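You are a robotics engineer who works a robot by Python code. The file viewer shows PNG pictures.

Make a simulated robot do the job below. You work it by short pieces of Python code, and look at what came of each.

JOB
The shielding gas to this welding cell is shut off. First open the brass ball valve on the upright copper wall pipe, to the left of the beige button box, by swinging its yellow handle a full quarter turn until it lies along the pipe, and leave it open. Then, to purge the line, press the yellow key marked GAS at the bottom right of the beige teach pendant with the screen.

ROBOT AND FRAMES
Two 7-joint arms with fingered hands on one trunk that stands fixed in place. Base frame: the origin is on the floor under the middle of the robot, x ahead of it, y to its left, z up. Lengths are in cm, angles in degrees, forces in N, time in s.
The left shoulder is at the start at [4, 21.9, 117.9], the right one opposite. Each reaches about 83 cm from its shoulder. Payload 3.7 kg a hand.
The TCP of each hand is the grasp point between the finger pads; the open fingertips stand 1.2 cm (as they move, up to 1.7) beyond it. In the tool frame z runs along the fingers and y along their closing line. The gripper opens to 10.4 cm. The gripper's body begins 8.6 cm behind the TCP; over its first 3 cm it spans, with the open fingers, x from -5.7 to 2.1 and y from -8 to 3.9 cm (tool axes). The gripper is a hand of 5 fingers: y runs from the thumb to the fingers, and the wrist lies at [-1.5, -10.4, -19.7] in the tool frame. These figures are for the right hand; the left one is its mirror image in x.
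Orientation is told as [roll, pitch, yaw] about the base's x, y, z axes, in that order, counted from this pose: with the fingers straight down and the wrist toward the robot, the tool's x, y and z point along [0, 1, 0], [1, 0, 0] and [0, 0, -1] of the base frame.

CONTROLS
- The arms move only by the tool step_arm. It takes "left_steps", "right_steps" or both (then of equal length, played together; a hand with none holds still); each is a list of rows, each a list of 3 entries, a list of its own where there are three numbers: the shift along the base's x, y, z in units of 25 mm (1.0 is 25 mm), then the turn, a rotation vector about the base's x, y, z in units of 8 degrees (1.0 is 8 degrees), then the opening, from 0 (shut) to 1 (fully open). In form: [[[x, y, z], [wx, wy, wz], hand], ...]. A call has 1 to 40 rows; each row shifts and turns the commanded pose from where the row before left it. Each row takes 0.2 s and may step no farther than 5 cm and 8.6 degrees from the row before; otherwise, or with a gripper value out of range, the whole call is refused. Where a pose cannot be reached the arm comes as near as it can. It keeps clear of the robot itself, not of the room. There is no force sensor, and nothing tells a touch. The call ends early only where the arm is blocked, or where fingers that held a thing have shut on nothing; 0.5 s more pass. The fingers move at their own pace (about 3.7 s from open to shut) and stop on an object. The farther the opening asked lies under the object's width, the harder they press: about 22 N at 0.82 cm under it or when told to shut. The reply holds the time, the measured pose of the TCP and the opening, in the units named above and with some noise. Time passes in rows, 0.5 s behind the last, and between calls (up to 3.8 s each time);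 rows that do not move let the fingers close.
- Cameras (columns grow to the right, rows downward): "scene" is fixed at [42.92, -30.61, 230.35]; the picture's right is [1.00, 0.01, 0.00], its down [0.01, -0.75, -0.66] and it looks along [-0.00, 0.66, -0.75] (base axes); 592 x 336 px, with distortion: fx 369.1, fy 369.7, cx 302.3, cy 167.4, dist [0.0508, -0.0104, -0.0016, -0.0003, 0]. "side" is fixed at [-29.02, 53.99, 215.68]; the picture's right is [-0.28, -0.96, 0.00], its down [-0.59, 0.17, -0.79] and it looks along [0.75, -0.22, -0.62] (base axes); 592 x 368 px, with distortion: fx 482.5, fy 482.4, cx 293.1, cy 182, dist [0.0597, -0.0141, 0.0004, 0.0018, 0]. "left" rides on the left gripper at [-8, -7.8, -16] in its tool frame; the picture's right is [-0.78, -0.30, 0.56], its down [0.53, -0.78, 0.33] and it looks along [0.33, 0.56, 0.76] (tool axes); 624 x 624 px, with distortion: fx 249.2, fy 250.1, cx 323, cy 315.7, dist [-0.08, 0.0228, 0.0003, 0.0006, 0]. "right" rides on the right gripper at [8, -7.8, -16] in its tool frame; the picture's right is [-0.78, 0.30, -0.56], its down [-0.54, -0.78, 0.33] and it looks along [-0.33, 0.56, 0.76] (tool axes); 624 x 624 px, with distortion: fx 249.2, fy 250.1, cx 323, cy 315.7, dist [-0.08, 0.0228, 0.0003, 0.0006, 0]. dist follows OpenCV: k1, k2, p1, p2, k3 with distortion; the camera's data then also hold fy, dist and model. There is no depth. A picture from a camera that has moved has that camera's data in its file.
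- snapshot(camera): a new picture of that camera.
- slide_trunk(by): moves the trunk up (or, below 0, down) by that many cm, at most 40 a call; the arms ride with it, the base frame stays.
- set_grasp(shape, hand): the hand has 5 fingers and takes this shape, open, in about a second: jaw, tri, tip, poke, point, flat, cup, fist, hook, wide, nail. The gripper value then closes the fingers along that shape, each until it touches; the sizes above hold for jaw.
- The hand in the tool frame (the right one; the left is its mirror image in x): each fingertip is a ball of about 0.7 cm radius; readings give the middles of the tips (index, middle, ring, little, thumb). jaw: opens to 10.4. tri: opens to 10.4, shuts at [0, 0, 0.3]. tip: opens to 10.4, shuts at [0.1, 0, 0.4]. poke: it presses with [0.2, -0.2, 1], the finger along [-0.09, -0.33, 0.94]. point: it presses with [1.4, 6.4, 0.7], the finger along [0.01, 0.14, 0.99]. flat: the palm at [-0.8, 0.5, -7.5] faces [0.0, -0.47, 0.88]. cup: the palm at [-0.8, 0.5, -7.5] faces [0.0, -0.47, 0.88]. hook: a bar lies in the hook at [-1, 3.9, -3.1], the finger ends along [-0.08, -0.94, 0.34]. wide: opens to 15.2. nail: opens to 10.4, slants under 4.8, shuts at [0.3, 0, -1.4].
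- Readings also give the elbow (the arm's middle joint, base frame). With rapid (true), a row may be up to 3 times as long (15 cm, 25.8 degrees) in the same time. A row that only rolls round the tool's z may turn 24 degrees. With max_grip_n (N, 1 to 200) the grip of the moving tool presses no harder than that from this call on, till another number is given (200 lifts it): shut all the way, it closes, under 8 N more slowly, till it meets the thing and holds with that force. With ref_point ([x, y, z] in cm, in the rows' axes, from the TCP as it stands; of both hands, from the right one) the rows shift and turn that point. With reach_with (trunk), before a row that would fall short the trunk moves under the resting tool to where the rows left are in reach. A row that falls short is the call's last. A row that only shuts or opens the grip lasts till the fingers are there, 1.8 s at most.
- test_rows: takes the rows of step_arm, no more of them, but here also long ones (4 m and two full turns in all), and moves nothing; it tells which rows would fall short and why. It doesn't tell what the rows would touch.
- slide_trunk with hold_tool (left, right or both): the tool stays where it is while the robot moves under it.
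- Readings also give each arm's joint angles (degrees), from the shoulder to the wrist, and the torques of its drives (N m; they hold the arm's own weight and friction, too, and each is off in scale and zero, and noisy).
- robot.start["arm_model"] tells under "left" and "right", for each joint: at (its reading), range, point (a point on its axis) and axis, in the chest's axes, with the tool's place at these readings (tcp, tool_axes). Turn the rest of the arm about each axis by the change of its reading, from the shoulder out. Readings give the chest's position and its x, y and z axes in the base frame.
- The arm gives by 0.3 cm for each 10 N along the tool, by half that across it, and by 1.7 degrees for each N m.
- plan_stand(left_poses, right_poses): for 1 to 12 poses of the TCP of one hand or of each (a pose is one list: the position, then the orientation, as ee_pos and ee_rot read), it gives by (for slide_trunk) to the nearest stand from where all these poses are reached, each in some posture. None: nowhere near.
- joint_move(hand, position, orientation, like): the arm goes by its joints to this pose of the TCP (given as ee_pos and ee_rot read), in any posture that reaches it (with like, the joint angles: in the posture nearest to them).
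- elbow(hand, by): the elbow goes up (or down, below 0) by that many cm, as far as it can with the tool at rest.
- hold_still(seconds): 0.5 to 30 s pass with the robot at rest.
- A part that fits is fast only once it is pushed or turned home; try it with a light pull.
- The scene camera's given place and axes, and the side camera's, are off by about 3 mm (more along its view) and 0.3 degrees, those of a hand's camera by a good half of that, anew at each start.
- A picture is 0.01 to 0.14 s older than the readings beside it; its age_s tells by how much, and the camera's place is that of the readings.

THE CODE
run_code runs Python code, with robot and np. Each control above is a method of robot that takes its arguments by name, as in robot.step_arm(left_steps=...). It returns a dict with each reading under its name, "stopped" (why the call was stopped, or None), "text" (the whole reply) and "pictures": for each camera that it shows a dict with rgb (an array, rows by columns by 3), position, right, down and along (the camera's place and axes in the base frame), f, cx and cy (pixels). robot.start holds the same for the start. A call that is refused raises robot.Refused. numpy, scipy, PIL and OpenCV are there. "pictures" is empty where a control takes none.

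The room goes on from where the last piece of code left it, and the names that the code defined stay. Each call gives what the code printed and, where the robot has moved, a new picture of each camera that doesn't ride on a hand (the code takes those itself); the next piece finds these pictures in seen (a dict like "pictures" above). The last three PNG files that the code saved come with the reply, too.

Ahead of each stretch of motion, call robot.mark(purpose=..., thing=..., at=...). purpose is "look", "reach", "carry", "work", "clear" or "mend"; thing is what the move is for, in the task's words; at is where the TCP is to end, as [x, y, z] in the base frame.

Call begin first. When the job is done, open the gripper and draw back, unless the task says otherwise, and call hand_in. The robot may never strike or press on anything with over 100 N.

Request:
begin()

```text
The code runs in /workdir/runs/start0.
time_s: 0.0
left_ee_pos: [12.44, 47.68, 137.35]
left_ee_rot: [-0.2, -0.1, 0.0]
left_width: 10.37
left_shape: jaw
left_fingertips: [[-0.62, 5.8, 0.33], [1.09, 5.85, 0.39], [2.81, 6.06, 0.03], [4.3, 5.71, -1.89], [0.03, -5.89, 0.17]]
left_joint angles: [54.2, 127.3, 5.9, 84.5, 126.7, -115.2, -0.9]
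left_joint torques: [-2.45, 6.57, 3.93, -1.39, 0.03, 0.83, -0.01]
left_elbow: [-10.34, 47.08, 130.79]
right_ee_pos: [38.4, -21.78, 137.68]
right_ee_rot: [0.0, -0.1, -0.1]
right_width: 10.38
right_shape: jaw
right_fingertips: [[0.6, 5.79, 0.29], [-1.12, 5.87, 0.4], [-2.83, 5.92, -0.02], [-4.32, 5.69, -1.91], [0.03, -5.95, 0.16]]
right_joint angles: [-6.2, 142.3, 51.5, 89.2, 125.4, -86.0, 37.8]
right_joint torques: [6.5, 4.27, 2.5, -3.37, -0.6, 0.72, 0.03]
right_elbow: [8.13, -40.16, 143.77]
trunk travel left (down, up): [-41.6, 5.6]
chest position: [-0.15, 0.03, 117.79]
chest axes: [[1.0, 0.0, 0.0007], [0.0, 1.0, -0.0009], [-0.0007, 0.0009, 1.0]]
at 0 s; pictures: scene, side
```

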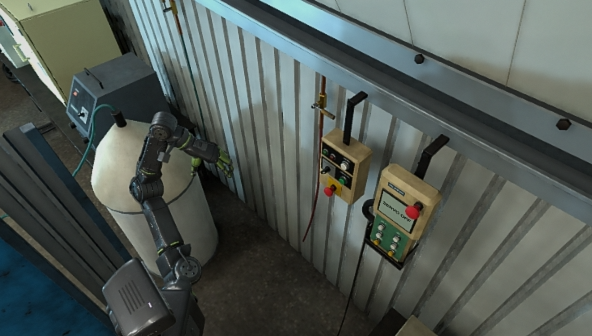

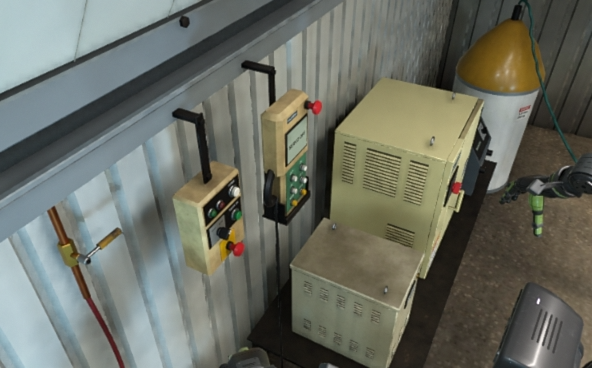

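```python
import cv2, json
from PIL import Image
S=robot.start
print(S.keys())
print(json.dumps(S['arm_model'],default=str))
for k,p in S['pictures'].items():
    print(k,{a:b for a,b in p.items() if a!='rgb'})
def save(p,name,box=None,s=3):
    im=Image.fromarray(np.asarray(p['rgb']).astype(np.uint8))
    if box: im=im.crop(box)
    im=im.resize((int(im.width*s),int(im.height*s)),Image.BICUBIC); im.save(name)
save(S['pictures']['scene'],'scene.png',s=3)
save(S['pictures']['side'],'side.png',s=3)
L0=robot.snapshot(camera='left'); R0=robot.snapshot(camera='right')
print(L0['text'])
Image.fromarray(np.hstack([L0['pictures']['left']['rgb'],R0['pictures']['right']['rgb']])).save('hands.png')
```

```text
dict_keys(['stopped', 'text', 'time_s', 'left_ee_pos', 'left_ee_rot', 'left_width', 'left_shape', 'left_fingertips', 'left_joint angles', 'left_joint torques', 'left_elbow', 'right_ee_pos', 'right_ee_rot', 'right_width', 'right_shape', 'right_fingertips', 'right_joint angles', 'right_joint torques', 'right_elbow', 'trunk travel left (down, up)', 'chest position', 'chest axes', 'pictures', 'arm_model'])
{"left": {"at": [54.15, 127.27, 5.91, 84.49, 126.69, -115.17, -0.86], "range": [[-66.0, 170.0], [-23.0, 147.0], [-147.0, 147.0], [2.0, 144.0], [-164.0, 164.0], [-115.0, 115.0], [-172.0, 172.0]], "point": [[4.09, 14.95, 0.07], [4.09, 21.8, 0.08], [-0.58, 29.37, 3.46], [-10.44, 46.91, 13.07], [-7.14, 48.63, 21.89], [2.16, 48.9, 39.5], [5.47, 48.9, 35.1]], "axis": [[0.0, -1.0, -0.0009], [0.5862, -0.0008, 0.8102], [0.4906, -0.7955, -0.3557], [0.7017, 0.6027, -0.38], [-0.4672, -0.0135, -0.8841], [0.0121, -0.9999, 0.0088], [-0.6015, -0.0002, 0.7989]], "slides": [false, false, false, false, false, false, false], "tcp": [12.6, 47.41, 19.77], "tool_axes": [[-0.0001, 1.0, 0.0002], [1.0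, 0.0001, -0.0004], [-0.0004, 0.0002, -1.0]]}, "right": {"at": [-6.22, 142.3, 51.46, 89.22, 125.36, -85.95, 37.79], "range": [[-66.0, 170.0], [-23.0, 147.0], [-147.0, 147.0], [2.0, 144.0], [-164.0, 164.0], [-115.0, 115.0], [-172.0, 172.0]], "point": [[4.09, -15.17, 0.04], [4.09, -22.02, 0.04], [4.91, -27.85, 7.51], [8.17, -40.21, 25.78], [14.62, -35.73, 31.27], [28.01, -23.59, 39.6], [31.32, -23.59, 35.21]], "axis": [[0.0, -1.0, -0.0009], [-0.994, -0.0001, 0.109], [0.0863, -0.6123, 0.7859], [-0.7359, 0.4925, 0.4645], [0.6726, 0.61, 0.4188], [0.4887, -0.7912, 0.3676], [0.6017, 0.0006, -0.7987]], "slides": [false, false, false, false, false, false, false], "tcp": [38.46, -22.07, 19.88], "tool_axes": [[0.0009, 1.0, 0.0015], [1.0, -0.0009, -0.0001], [-0.0001, 0.0015, -1.0]]}}
scene {'position': array([ 42.92, -30.61, 230.35]), 'right': array([1.    , 0.0071, 0.    ]), 'down': array([ 0.0054, -0.7543, -0.6565]), 'along': array([-0.0047,  0.6565, -0.7543]), 'f': 369.1, 'cx': 302.3, 'cy': 167.4, 'fy': 369.7, 'dist': array([ 0.0508, -0.0104, -0.0016, -0.0003,  0.    ]), 'model': 'radial', 'age_s': 0.056}
right {'position': array([ 30.49, -13.76, 153.71]), 'right': array([ 0.2952, -0.776 ,  0.5573]), 'down': array([-0.7772, -0.5343, -0.3324]), 'along': array([ 0.5558, -0.3351, -0.7609]), 'f': 249.2, 'cx': 323.0, 'cy': 315.7, 'fy': 250.1, 'dist': array([-0.08  ,  0.0228,  0.0003,  0.0006,  0.    ]), 'model': 'radial', 'age_s': 0.025}
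left {'position': array([  4.7 ,  39.75, 153.44]), 'right': array([-0.295 , -0.7766, -0.5565]), 'down': array([-0.7766,  0.5342, -0.3339]), 'along': array([ 0.5566,  0.3337, -0.7608]), 'f': 249.2, 'cx': 323.0, 'cy': 315.7, 'fy': 250.1, 'dist': array([-0.08  ,  0.0228,  0.0003,  0.0006,  0.    ]), 'model': 'radial', 'age_s': 0.035}
side {'position': array([-29.02,  53.99, 215.68]), 'right': array([-0.2834, -0.959 ,  0.    ]), 'down': array([-0.592 ,  0.175 , -0.7867]), 'along': array([ 0.7545, -0.223 , -0.6173]), 'f': 482.5, 'cx': 293.1, 'cy': 182.0, 'fy': 482.4, 'dist': array([ 0.0597, -0.0141,  0.0004,  0.0018,  0.    ]), 'model': 'radial', 'age_s': 0.098}
taken
at 0 s; pictures: scene.png, side.png, hands.png
```

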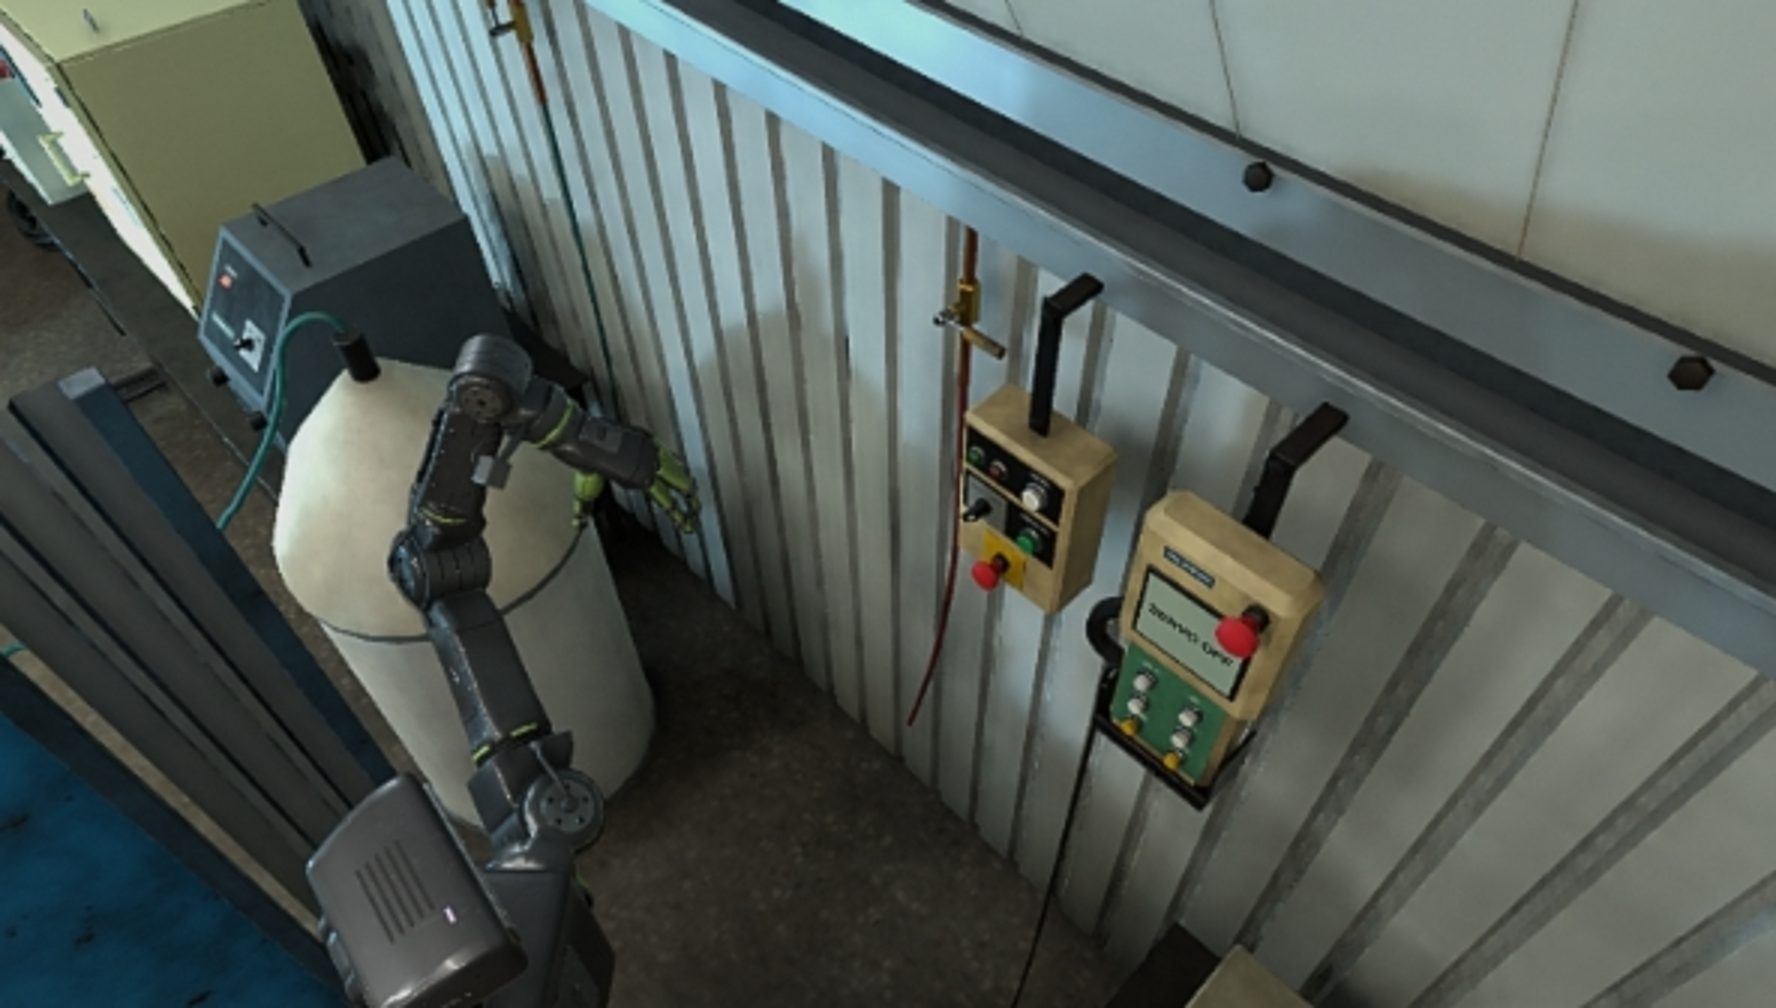

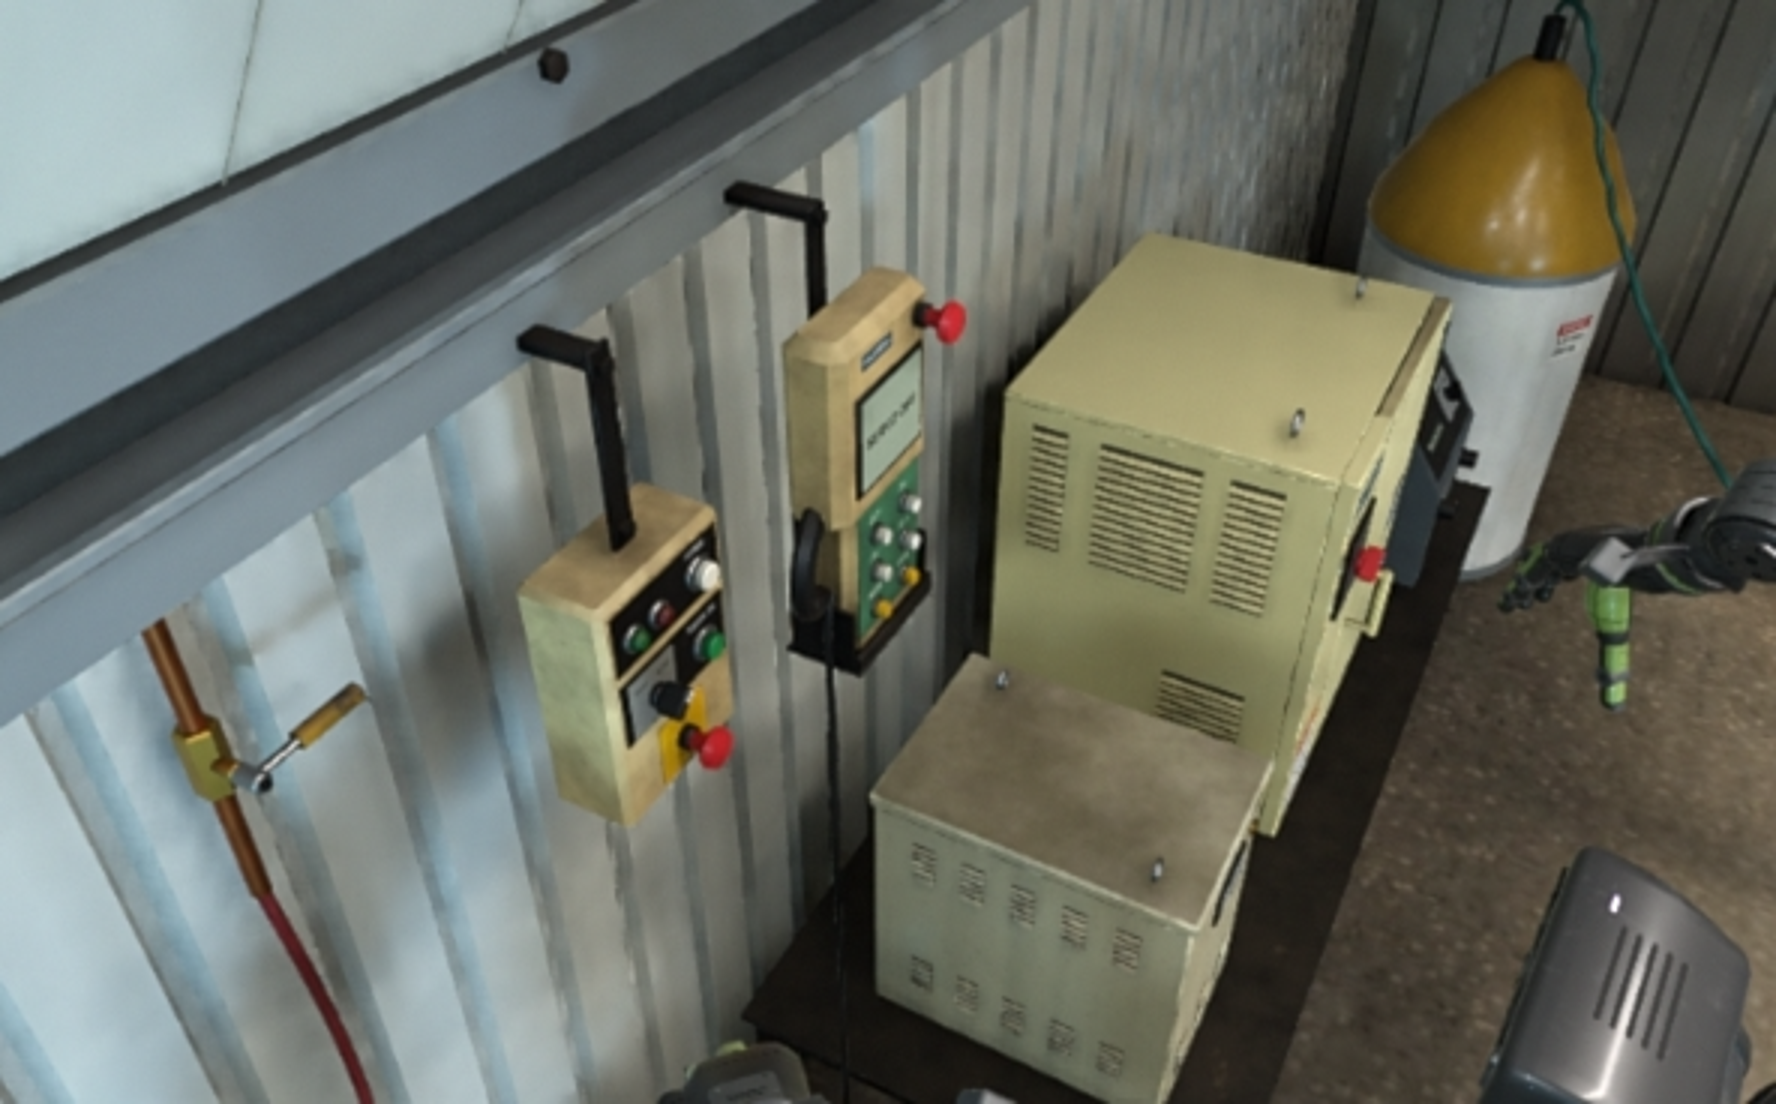

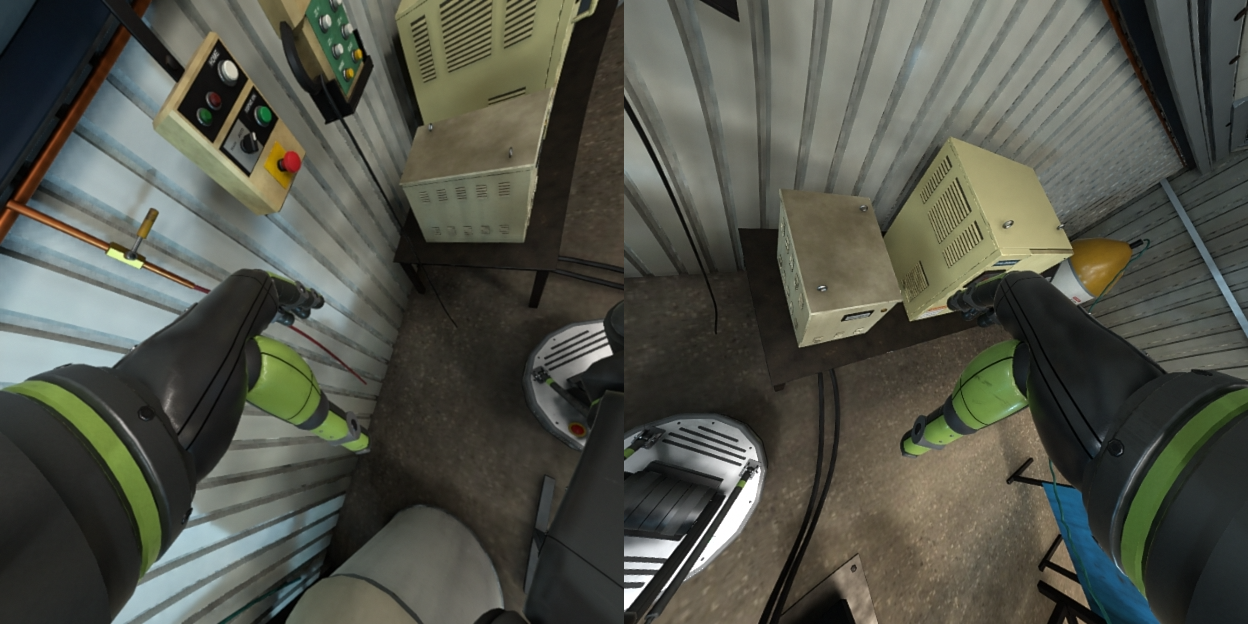

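```python
P0={'scene':S['pictures']['scene'],'side':S['pictures']['side'],'left':L0['pictures']['left']}
def avg(cam,n=8):
    ps=[robot.snapshot(camera=cam)['pictures'][cam] for _ in range(n)]
    p=dict(ps[-1]); p['rgb']=np.mean([np.asarray(q['rgb'],float) for q in ps],0)
    for k in ['position','right','down','along']: p[k]=np.mean([q[k] for q in ps],0)
    return p
def crop(p,box,s,name=None,step=10,gain=1.0):
    a=np.clip(np.asarray(p['rgb'],float)*gain,0,255).astype(np.uint8)
    x0,y0,x1,y1=box
    c=cv2.resize(a[y0:y1,x0:x1],None,fx=s,fy=s,interpolation=cv2.INTER_CUBIC).copy()
    for x in range((x0//step+1)*step,x1,step):
        X=int((x-x0+.5)*s); cv2.line(c,(X,0),(X,8),(255,255,0),1); cv2.putText(c,str(x),(X-12,22),0,.4,(255,255,0),1)
    for y in range((y0//step+1)*step,y1,step):
        Y=int((y-y0+.5)*s); cv2.line(c,(0,Y),(8,Y),(255,255,0),1); cv2.putText(c,str(y),(10,Y+4),0,.4,(255,255,0),1)
    if name: Image.fromarray(c).save(name)
    return c
for c in P0: P0[c]=avg(c,6)
crop(P0['scene'],(295,70,355,130),16,'a.png',gain=1.3)
crop(P0['side'],(40,200,140,300),10,'b.png')
crop(P0['left'],(90,195,180,285),11,'c.png')
```

```text
at 0 s; pictures: a.png, b.png, c.png
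```

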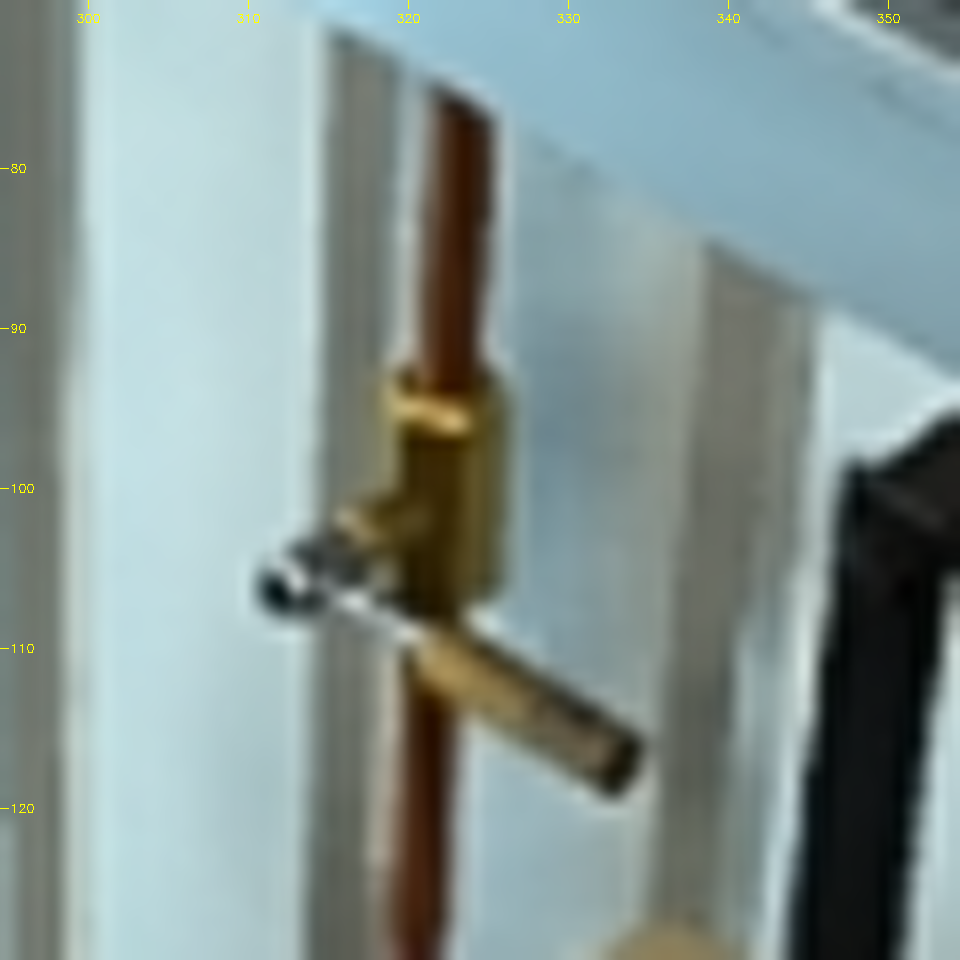

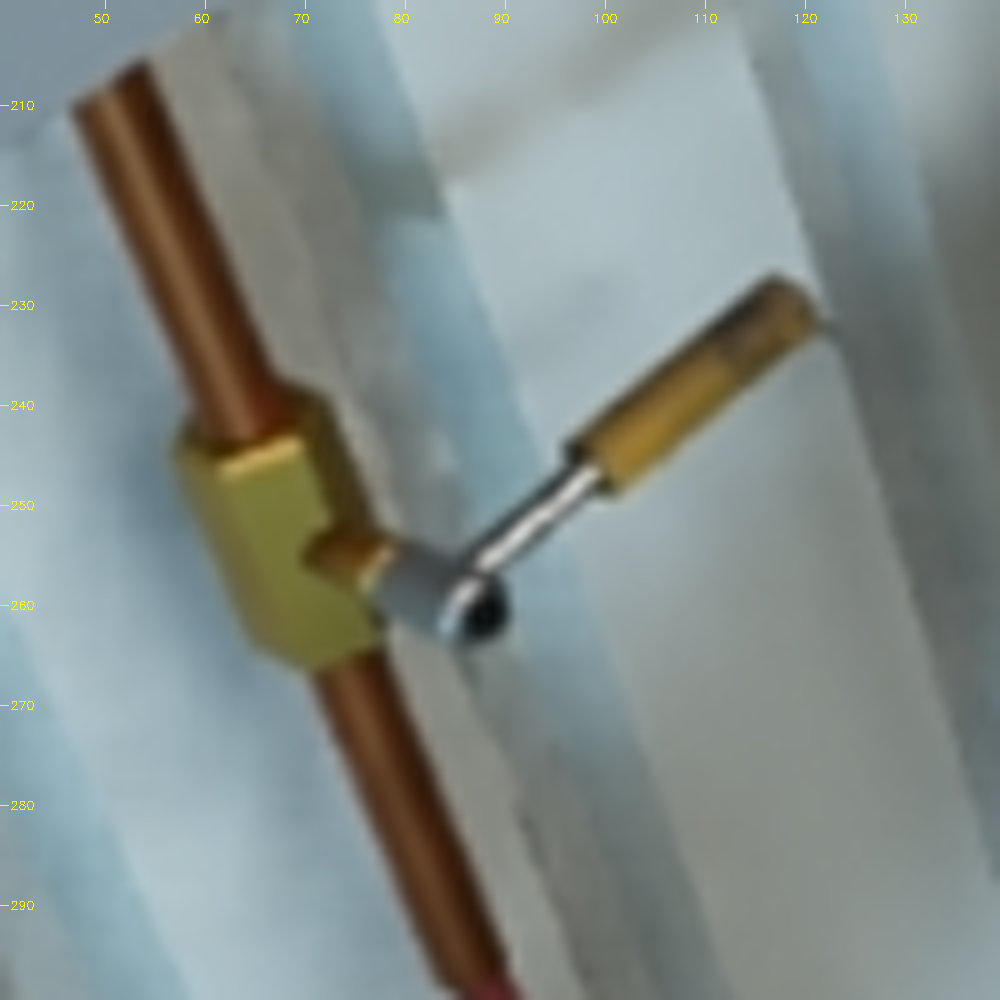

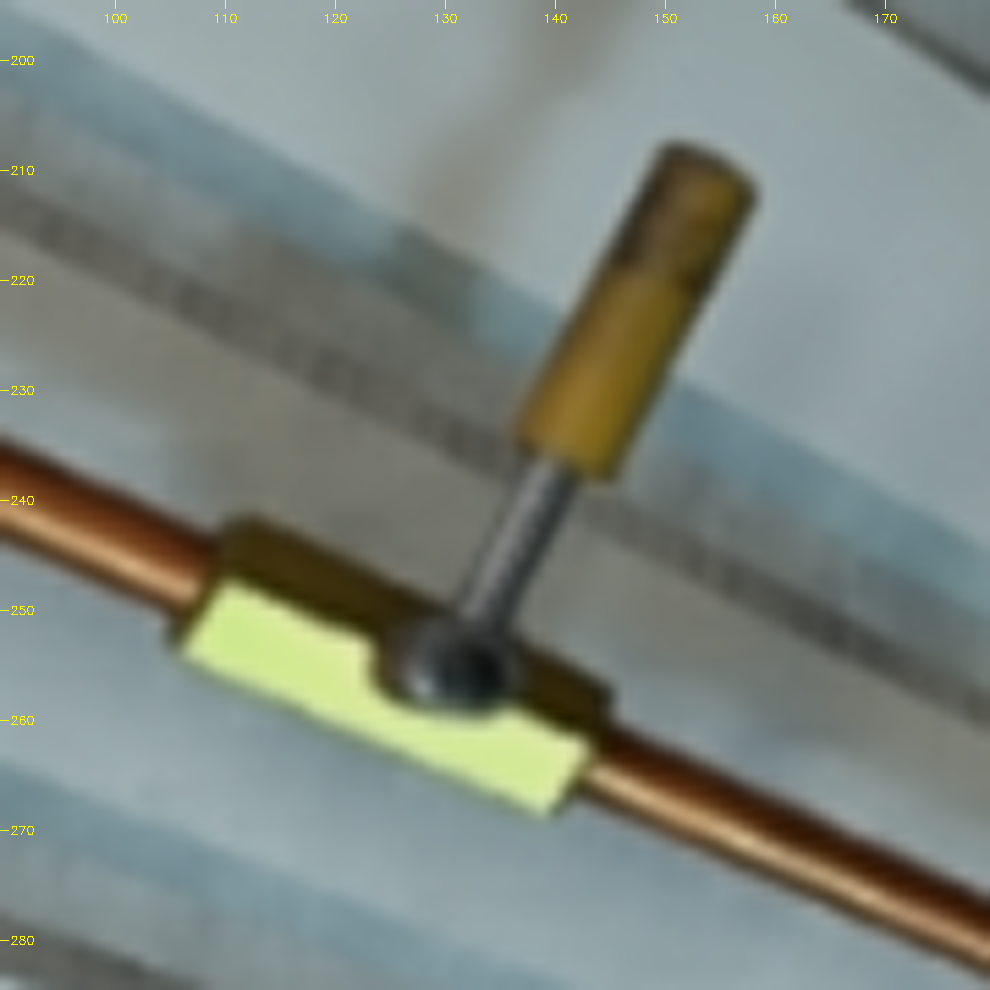

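```python
def ray(p,uv):
    K=np.array([[p['f'],0,p['cx']],[0,p['fy'],p['cy']],[0,0,1]])
    n=cv2.undistortPointsIter(np.array([[uv]],float),K,np.array(p['dist'],float),None,None,(3,50,1e-9))[0,0]
    d=n[0]*np.array(p['right'])+n[1]*np.array(p['down'])+np.array(p['along'])
    return np.array(p['position'],float),d/np.linalg.norm(d)
def proj(p,X):
    X=np.atleast_2d(np.array(X,float))-p['position']
    c=X@np.array([p['right'],p['down'],p['along']]).T
    K=np.array([[p['f'],0,p['cx']],[0,p['fy'],p['cy']],[0,0,1]])
    return cv2.projectPoints(c,np.zeros(3),np.zeros(3),K,np.array(p['dist'],float))[0][:,0]
def tri(obs,name=''):
    A=np.zeros((3,3));b=np.zeros(3)
    for p,uv in obs:
        o,d=ray(p,uv);M=np.eye(3)-np.outer(d,d);A+=M;b+=M@o
    X=np.linalg.solve(A,b)
    print(name,X.round(2),[ (proj(p,X)[0]-uv).round(1).tolist() for p,uv in obs])
    return X
sc,sd,lf=P0['scene'],P0['side'],P0['left']
hub=tri([(sc,(312.7,106)),(sd,(87.2,260.6)),(lf,(131.5,255.5))],'hub front')
tip=tri([(sc,(333.3,117.5)),(sd,(119,229.3)),(lf,(154,210))],'tip')
slv=tri([(sc,(321.5,110.3)),(sd,(98.7,246.3)),(lf,(140.7,236.5))],'sleeve start')
body=tri([(sc,(322.2,101)),(sd,(67.7,251.8)),(lf,(125.5,255))],'body')
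crop(P0['scene'],(355,200,425,275),13,'a.png',gain=1.4)
crop(P0['side'],(255,150,325,230),13,'b.png',gain=1.2)
crop(P0['left'],(280,0,390,130),8,'c.png',gain=1.2)
```

```text
hub front [ 46.    74.2  143.93] [[0.1, -0.3], [0.6, 0.2], [0.0, 0.3]]
tip [ 53.22  68.11 143.97] [[0.3, -0.6], [0.7, 0.7], [0.0, -0.1]]
sleeve start [ 49.23  72.01 143.92] [[0.4, -0.6], [1.2, 0.8], [-0.3, 0.3]]
body [ 49.64  77.78 143.77] [[0.4, -1.2], [1.9, 0.5], [0.8, 0.8]]
at 0 s; pictures: a.png, b.png, c.png
```

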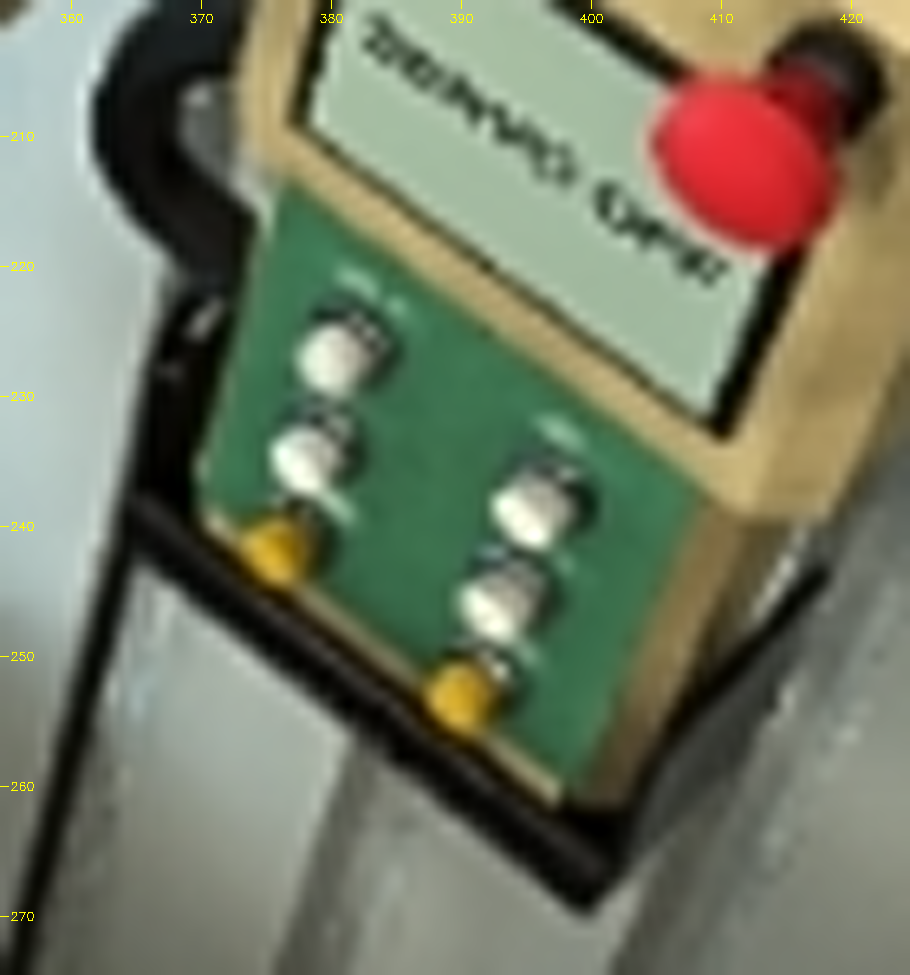

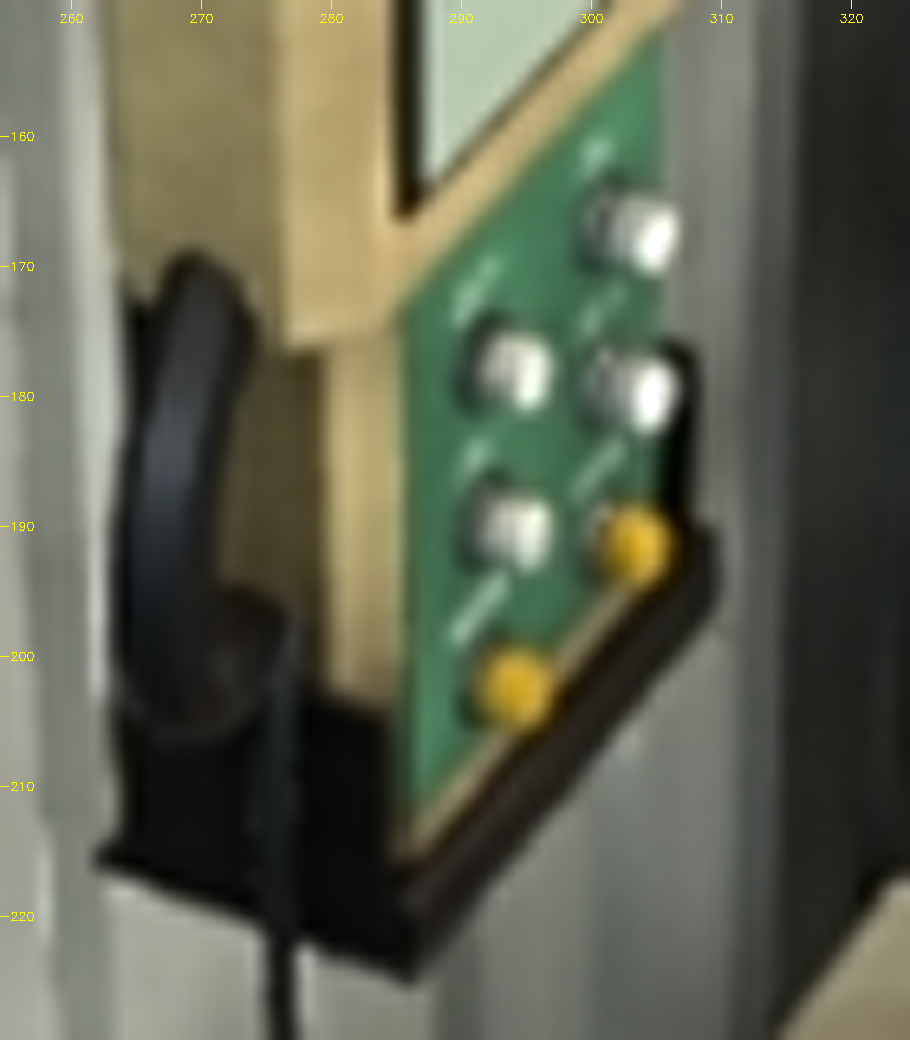

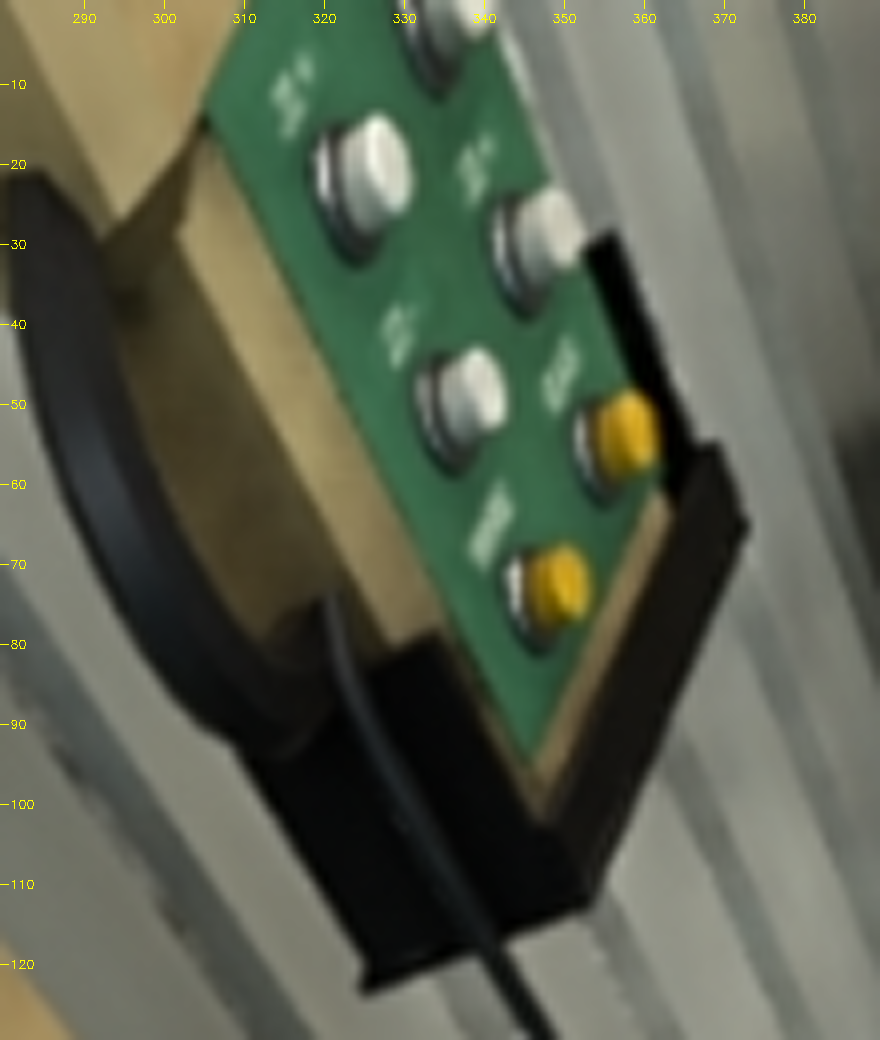

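```python
gas=tri([(sc,(389.7,253.5)),(sd,(304.7,191.8)),(lf,(359.2,52.8))],'gas')
yl=tri([(sc,(375.5,242.3)),(sd,(295.3,202.8)),(lf,(350.7,72))],'yellow left')
w1=tri([(sc,(380,227.2)),(sd,(295.2,178.3)),(lf,(328,19.5))],'w tl')
w2=tri([(sc,(377.9,235)),(sd,(295.3,190.8)),(lf,(340.2,47.7))],'w ml')
w3=tri([(sc,(392.4,246.3)),(sd,(304.9,180)),(lf,(349.8,27.5))],'w mr')
crop(P0['scene'],(305,80,455,275),5,'a.png',gain=1.4)
crop(P0['side'],(160,50,330,285),4.5,'b.png',gain=1.2)
crop(P0['left'],(0,0,320,320),3.5,'c.png',step=20,gain=1.2)
```

```text
gas [ 68.22  21.93 131.87] [[0.2, -0.2], [0.0, 0.3], [0.1, -0.4]]
yellow left [ 64.57  25.65 131.81] [[0.2, -0.3], [0.2, 0.3], [0.1, -0.1]]
w tl [ 64.6   25.69 140.03] [[0.2, 0.0], [0.3, 0.3], [-0.5, -0.2]]
w ml [ 64.63  25.65 135.91] [[0.1, -0.1], [0.3, 0.2], [-0.2, -0.0]]
w mr [ 68.24  21.93 135.95] [[0.1, 0.1], [0.0, 0.3], [-0.4, -0.4]]
at 0 s; pictures: a.png, b.png, c.png
```

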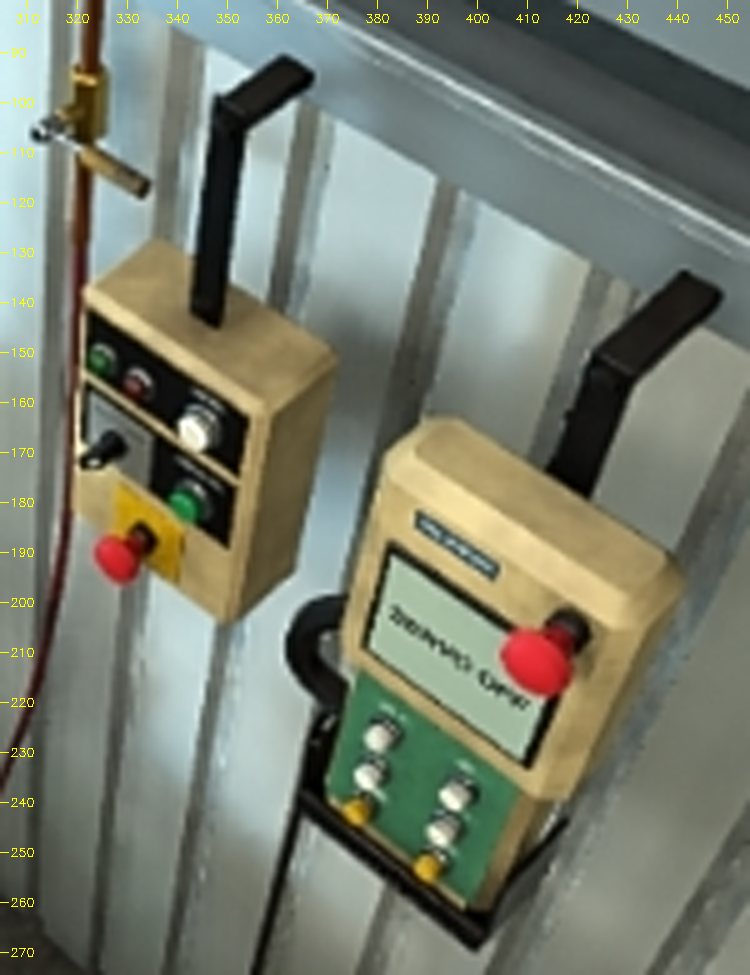

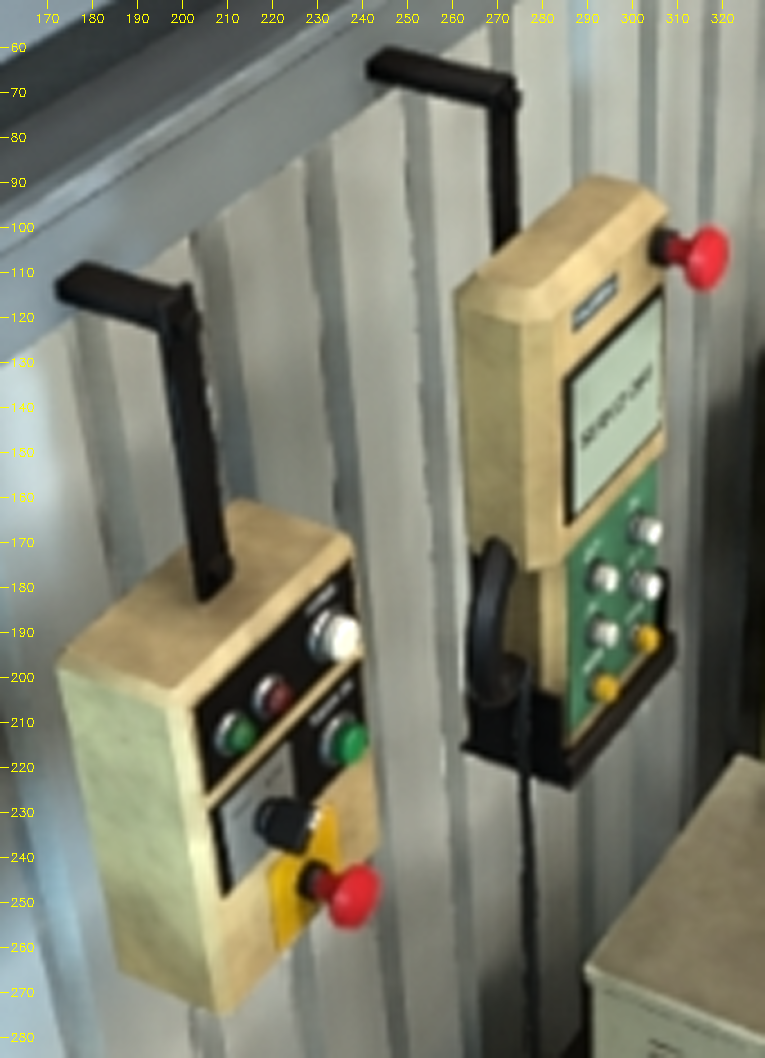

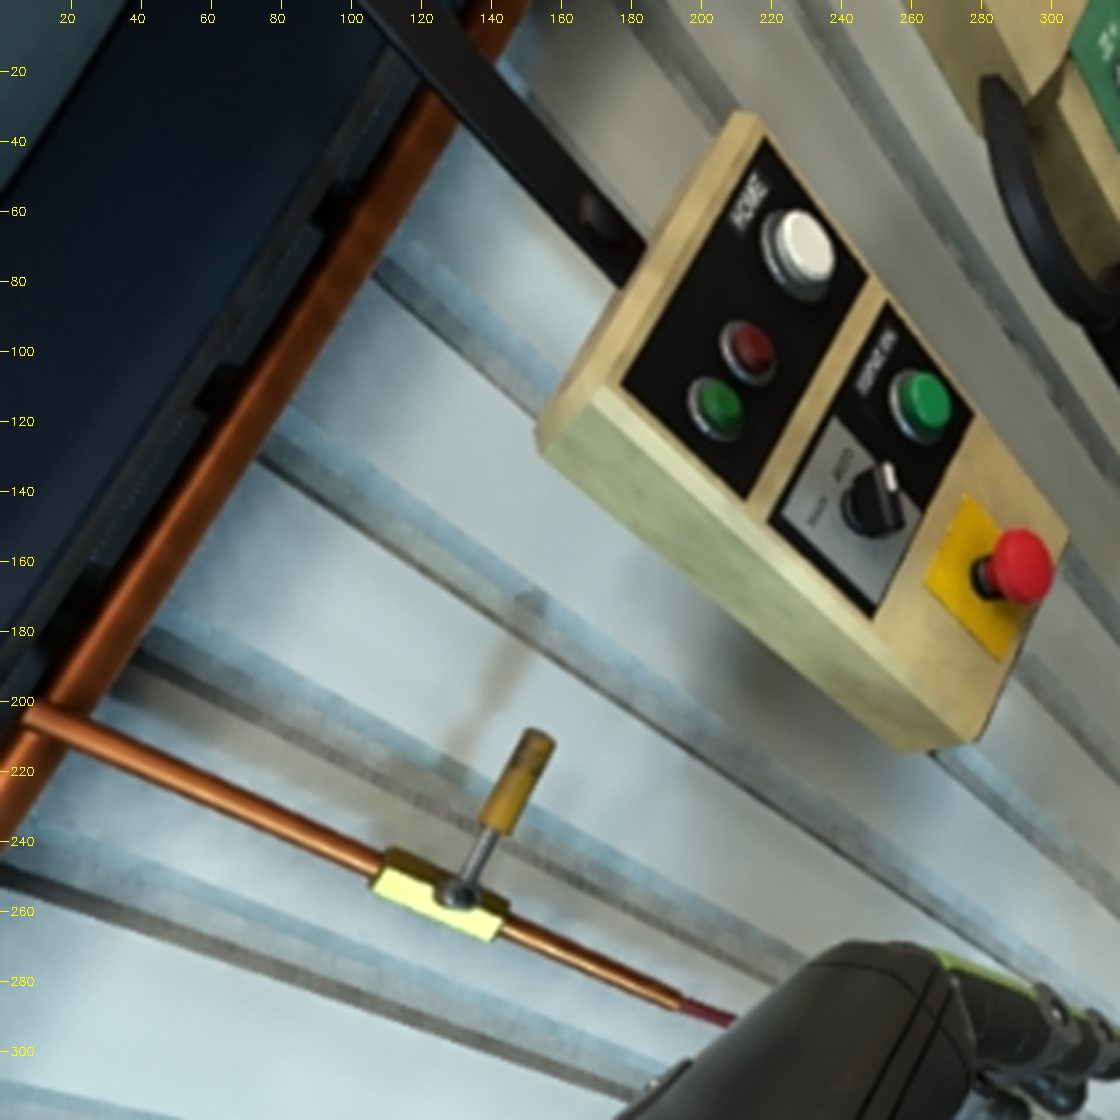

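```python
pts={}
pts['box black TL']=tri([(sc,(322,142)),(sd,(202.7,206.8)),(lf,(177.2,109.3))],'box TL')
pts['box black TR']=tri([(sc,(354.3,163.2)),(sd,(237.3,173.8)),(lf,(218.3,38.6))],'box TR')
pts['box estop']=tri([(sc,(328,191.3)),(sd,(238.5,248.5)),(lf,(291.8,161.5))],'estop')
pts['box back TL']=tri([(sc,(336,127.5)),(sd,(172.5,197)),(lf,(152.5,124))],'box back TL')
pts['box bottom FL']=tri([(sd,(209.5,275)),(lf,(278,211.5))],'box bottom')
pts['pend estop']=tri([(sc,(412,212)),(sd,(316.5,106.7))],'p estop')
pts['brk1 corner']=tri([(sc,(350.5,102)),(sd,(199.5,117))],'brk1')
pts['brk1 end']=tri([(sc,(364,93)),(sd,(175.5,110))],'brk1 end')
pts['brk2 corner']=tri([(sc,(427,152.5)),(sd,(272,69))],'brk2')
pts['brk2 end']=tri([(sc,(445,136)),(sd,(243.5,61.5))],'brk2 end')
pts['pipe low end']=tri([(sd,(87,298)),(lf,(194,285.6))],'pipe low')
pts['scr TL']=tri([(sc,(382.7,188)),(sd,(285,133))],'scrTL')
pts['scr BL']=tri([(sc,(376.7,209.5)),(sd,(285.3,166.8))],'scrBL')
pts['scr BR']=tri([(sc,(410.5,233.7)),(sd,(306.5,144.3))],'scrBR')
pts.update(hub=hub,tip=tip,slv=slv,body=body,gas=gas,yl=yl)
for a,b in [('box black TL','box black TR'),('brk1 end','brk2 end'),('yl','gas'),('slv','tip'),('scr BL','scr BR')]:
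    d=pts[b]-pts[a];print(a,b,np.degrees(np.arctan2(d[1],d[0])),np.linalg.norm(d))
th=np.radians(44.7)
N=np.array([np.cos(th),np.sin(th),0]); U=np.array([np.sin(th),-np.cos(th),0]); Z=np.array([0,0,1.])
W=lambda X: np.array([(np.array(X)-hub)@U,(np.array(X)-hub)@N,np.array(X)[2]])
for k,v in pts.items(): print(k,W(v).round(1))
print('shoulderL',W([4,21.9,117.9]),'shR',W([4,-21.9,117.9]),'tcp',W(S['left_ee_pos']))
# pipe top
o,d=ray(lf,(8,204)); t=((body-o)@N)/(d@N); print('pipe top',W(o+t*d))
o,d=ray(sc,(300,248)); t=-o[2]/d[2]; print('wall floor',W(o+t*d))
for uv in [(0,241),(100,170),(200,102),(300,30)]:
    o,d=ray(sd,uv); t=((pts['brk1 end']-o)@N)/(d@N); print('beam lower edge',W(o+t*d))
crop(P0['scene'],(150,0,200,50),16,'a.png',gain=1.3)
```

```text
box TL [ 48.56  50.39 149.74] [[0.4, -1.0], [0.9, 0.9], [0.8, -0.1]]
box TR [ 57.69  41.36 149.84] [[0.3, -0.4], [0.6, 0.5], [-0.1, 0.1]]
estop [ 50.96  43.69 133.2 ] [[0.2, -0.4], [0.2, 0.5], [0.3, -0.3]]
box back TL [ 52.99  55.87 150.53] [[0.1, -0.6], [1.5, -0.6], [0.5, 2.2]]
box bottom [ 48.39  51.35 129.42] [[-0.1, 0.1], [0.0, -0.1]]
p estop [ 68.52  19.13 157.61] [[0.4, -0.6], [0.5, 0.4]]
brk1 [ 55.39  48.12 166.94] [[0.3, -0.6], [0.6, 0.7]]
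brk1 end [ 59.49  52.3  166.83] [[0.5, -0.9], [0.9, 1.1]]
brk2 [ 71.69  29.2  167.31] [[0.3, -0.5], [0.4, 0.5]]
brk2 end [ 77.16  34.69 167.42] [[0.4, -0.7], [0.6, 0.7]]
pipe low [ 49.79  77.87 129.56] [[0.5, -1.0], [0.2, 0.9]]
scrTL [ 63.43  28.47 154.82] [[0.5, -0.8], [0.7, 0.7]]
scrBL [ 63.37  28.5  145.05] [[0.5, -0.7], [0.7, 0.6]]
scrBR [ 71.12  20.62 145.34] [[0.3, -0.5], [0.4, 0.4]]
box black TL box black TR -44.69388833658154 12.84429722968987
brk1 end brk2 end -44.884592623948635 24.95631236588116
yl gas -45.61670945956234 5.2144167836427275
slv tip -44.41034057622967 5.583129664762654
scr BL scr BR -45.4738854778527 11.056536797910207
box black TL [ 18.7 -14.9 149.7]
box black TR [ 31.6 -14.8 149.8]
box estop [ 25.2 -17.9 133.2]
box back TL [ 17.9  -7.9 150.5]
box bottom FL [ 17.9 -14.4 129.4]
pend estop [ 55.  -22.7 157.6]
brk1 corner [ 25.1 -11.7 166.9]
brk1 end [ 25.1  -5.8 166.8]
brk2 corner [ 50.1 -13.4 167.3]
brk2 end [ 50.   -5.6 167.4]
pipe low end [1.000e-01 5.300e+00 1.296e+02]
scr TL [ 44.8 -19.8 154.8]
scr BL [ 44.7 -19.8 145.1]
scr BR [ 55.8 -19.8 145.3]
hub [  0.    0.  143.9]
tip [  9.4   0.9 144. ]
slv [  3.8   0.8 143.9]
body [  0.    5.1 143.8]
gas [ 52.8 -21.  131.9]
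yl [ 47.6 -20.9 131.8]
shoulderL [  7.63060522 -66.63736282 117.9       ] shR [ 38.76362217 -97.4460508  117.9       ] tcp [ -4.75715393 -42.50469982 137.35      ]
pipe top [-1.56769758e-01  5.10887510e+00  1.58712068e+02]
wall floor [-1.92512174e+01  1.12049523e+01  2.84217094e-14]
beam lower edge [-14.46666152  -5.81801266 165.01462223]
beam lower edge [  4.49771811  -5.81801266 165.47825038]
beam lower edge [ 32.4582232   -5.81801266 165.33848668]
beam lower edge [ 77.60612469  -5.81801266 165.98327836]
at 0 s; pictures: a.png
```

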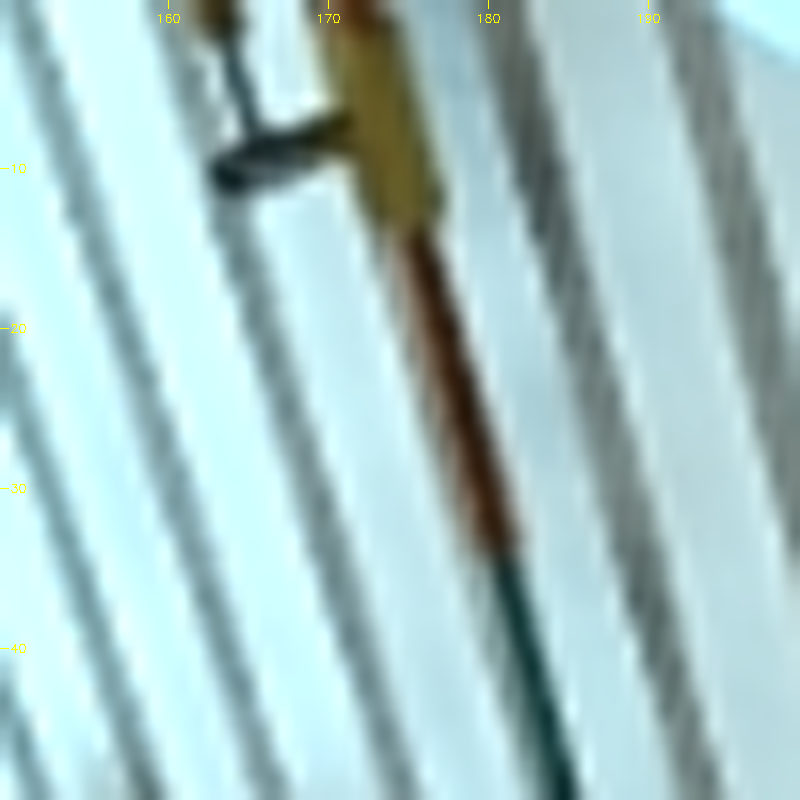

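```python
from scipy.spatial.transform import Rotation as Rot, Slerp
np.set_printoptions(suppress=True,precision=2,linewidth=160)
th=np.radians(45.0)
N=np.array([np.cos(th),np.sin(th),0]); U=np.array([np.sin(th),-np.cos(th),0])
B=lambda u,n,z: np.array([hub[0],hub[1],0])+u*U+n*N+z*Z
RB=np.array([[0,1,0],[1,0,0],[0,0,-1.]]).T
def Rof(rpy): return Rot.from_euler('xyz',rpy,degrees=True).as_matrix()@RB
def rpy(R): return Rot.from_matrix(R@RB.T).as_euler('xyz',degrees=True)
rv=lambda ax,d: Rot.from_rotvec(np.array(ax,float)*np.radians(d)).as_matrix()
Rw=np.array([-U,Z,N]).T
def Rg(a,b): return rv(U,-a)@Rw@rv([0,1,0],-b)
print(Rg(20,15)[:,2]@np.array([U,N,Z]).T)
def boxd(X):
    w=W(X); lo=np.array([17.7,-15,129.3]);hi=np.array([32.5,-7.8,150.8])
    return np.linalg.norm(np.maximum(0,np.maximum(lo-w,w-hi)))
for a in (10,20,25,30):
  for b in (10,15,20):
    R=Rg(a,b);p=B(7.3,.9,143.9);ds=[];dw=[]
    for t in range(0,91,5):
        Q=rv(-N,t); pp=hub+Q@(p-hub); ds.append(boxd(pp+Q@R@[-8,-7.8,-16])); dw.append(boxd(pp+Q@R@[1.5,-10.4,-19.7]))
    print(a,b,round(min(ds),1),round(min(dw),1),W(pp))
def rows_from(poses,p0,R0):
    rows=[]
    for p,R,g in poses:
        rows.append([((p-p0)/2.5).tolist(),(Rot.from_matrix(R@R0.T).as_rotvec(degrees=True)/8).tolist(),float(g)]);p0,R0=p,R
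    return rows
def lin(p0,R0,p1,R1,g0,g1,n,ease=True):
    sl=Slerp([0,1],Rot.from_matrix([R0,R1]));out=[]
    for i in range(1,n+1):
        t=i/n; s=(0.5*t+0.5*(3*t*t-2*t**3)) if ease else t
        out.append((p0+(p1-p0)*s,sl(min(s,1)).as_matrix(),g0+(g1-g0)*t))
    return out
def arc(p,R,c,t0,t1,n,g):
    return [(c+rv(-N,t)@(p-c),rv(-N,t)@R,g) for t in np.linspace(t0,t1,n+1)[1:]]
pL=np.array(S['left_ee_pos']);RL=Rof(S['left_ee_rot'])
RG=Rg(22,15);pG=B(7.3,.9,143.9);pPre=pG-9*RG[:,2]
path=lin(pL,RL,pPre,RG,1,.55,15)+lin(pPre,RG,pG,RG,.55,.55,4)+arc(pG,RG,hub,0,90,15,.55)
r=robot.test_rows(left_steps=rows_from(path,pL,RL));print(r)
```

```text
[ 0.26  0.91 -0.33]
10 10 5.0 11.4 [  0.03   0.9  151.23]
10 15 6.5 11.5 [  0.03   0.9  151.23]
10 20 7.9 11.2 [  0.03   0.9  151.23]
20 10 6.0 14.8 [  0.03   0.9  151.23]
20 15 7.5 15.1 [  0.03   0.9  151.23]
20 20 9.0 14.8 [  0.03   0.9  151.23]
25 10 6.1 16.0 [  0.03   0.9  151.23]
25 15 7.6 16.8 [  0.03   0.9  151.23]
25 20 9.1 16.6 [  0.03   0.9  151.23]
30 10 6.0 16.4 [  0.03   0.9  151.23]
30 15 7.5 17.8 [  0.03   0.9  151.23]
30 20 9.0 18.3 [  0.03   0.9  151.23]
{'stopped': None, 'text': 'every row is in reach\nleft fingertips at the last pose, as now bent (base frame): [[44.6, 80.0, 152.1], [45.0, 80.3, 150.5], [45.0, 80.4, 148.7], [43.8, 79.6, 146.8], [49.2, 69.3, 151.5]]', 'every row is in reach': '', 'left fingertips at the last pose, as now bent (base frame)': [[44.6, 80.0, 152.1], [45.0, 80.3, 150.5], [45.0, 80.4, 148.7], [43.8, 79.6, 146.8], [49.2, 69.3, 151.5]], 'pictures': {}}
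at 0 s; pictures: scene, side
```

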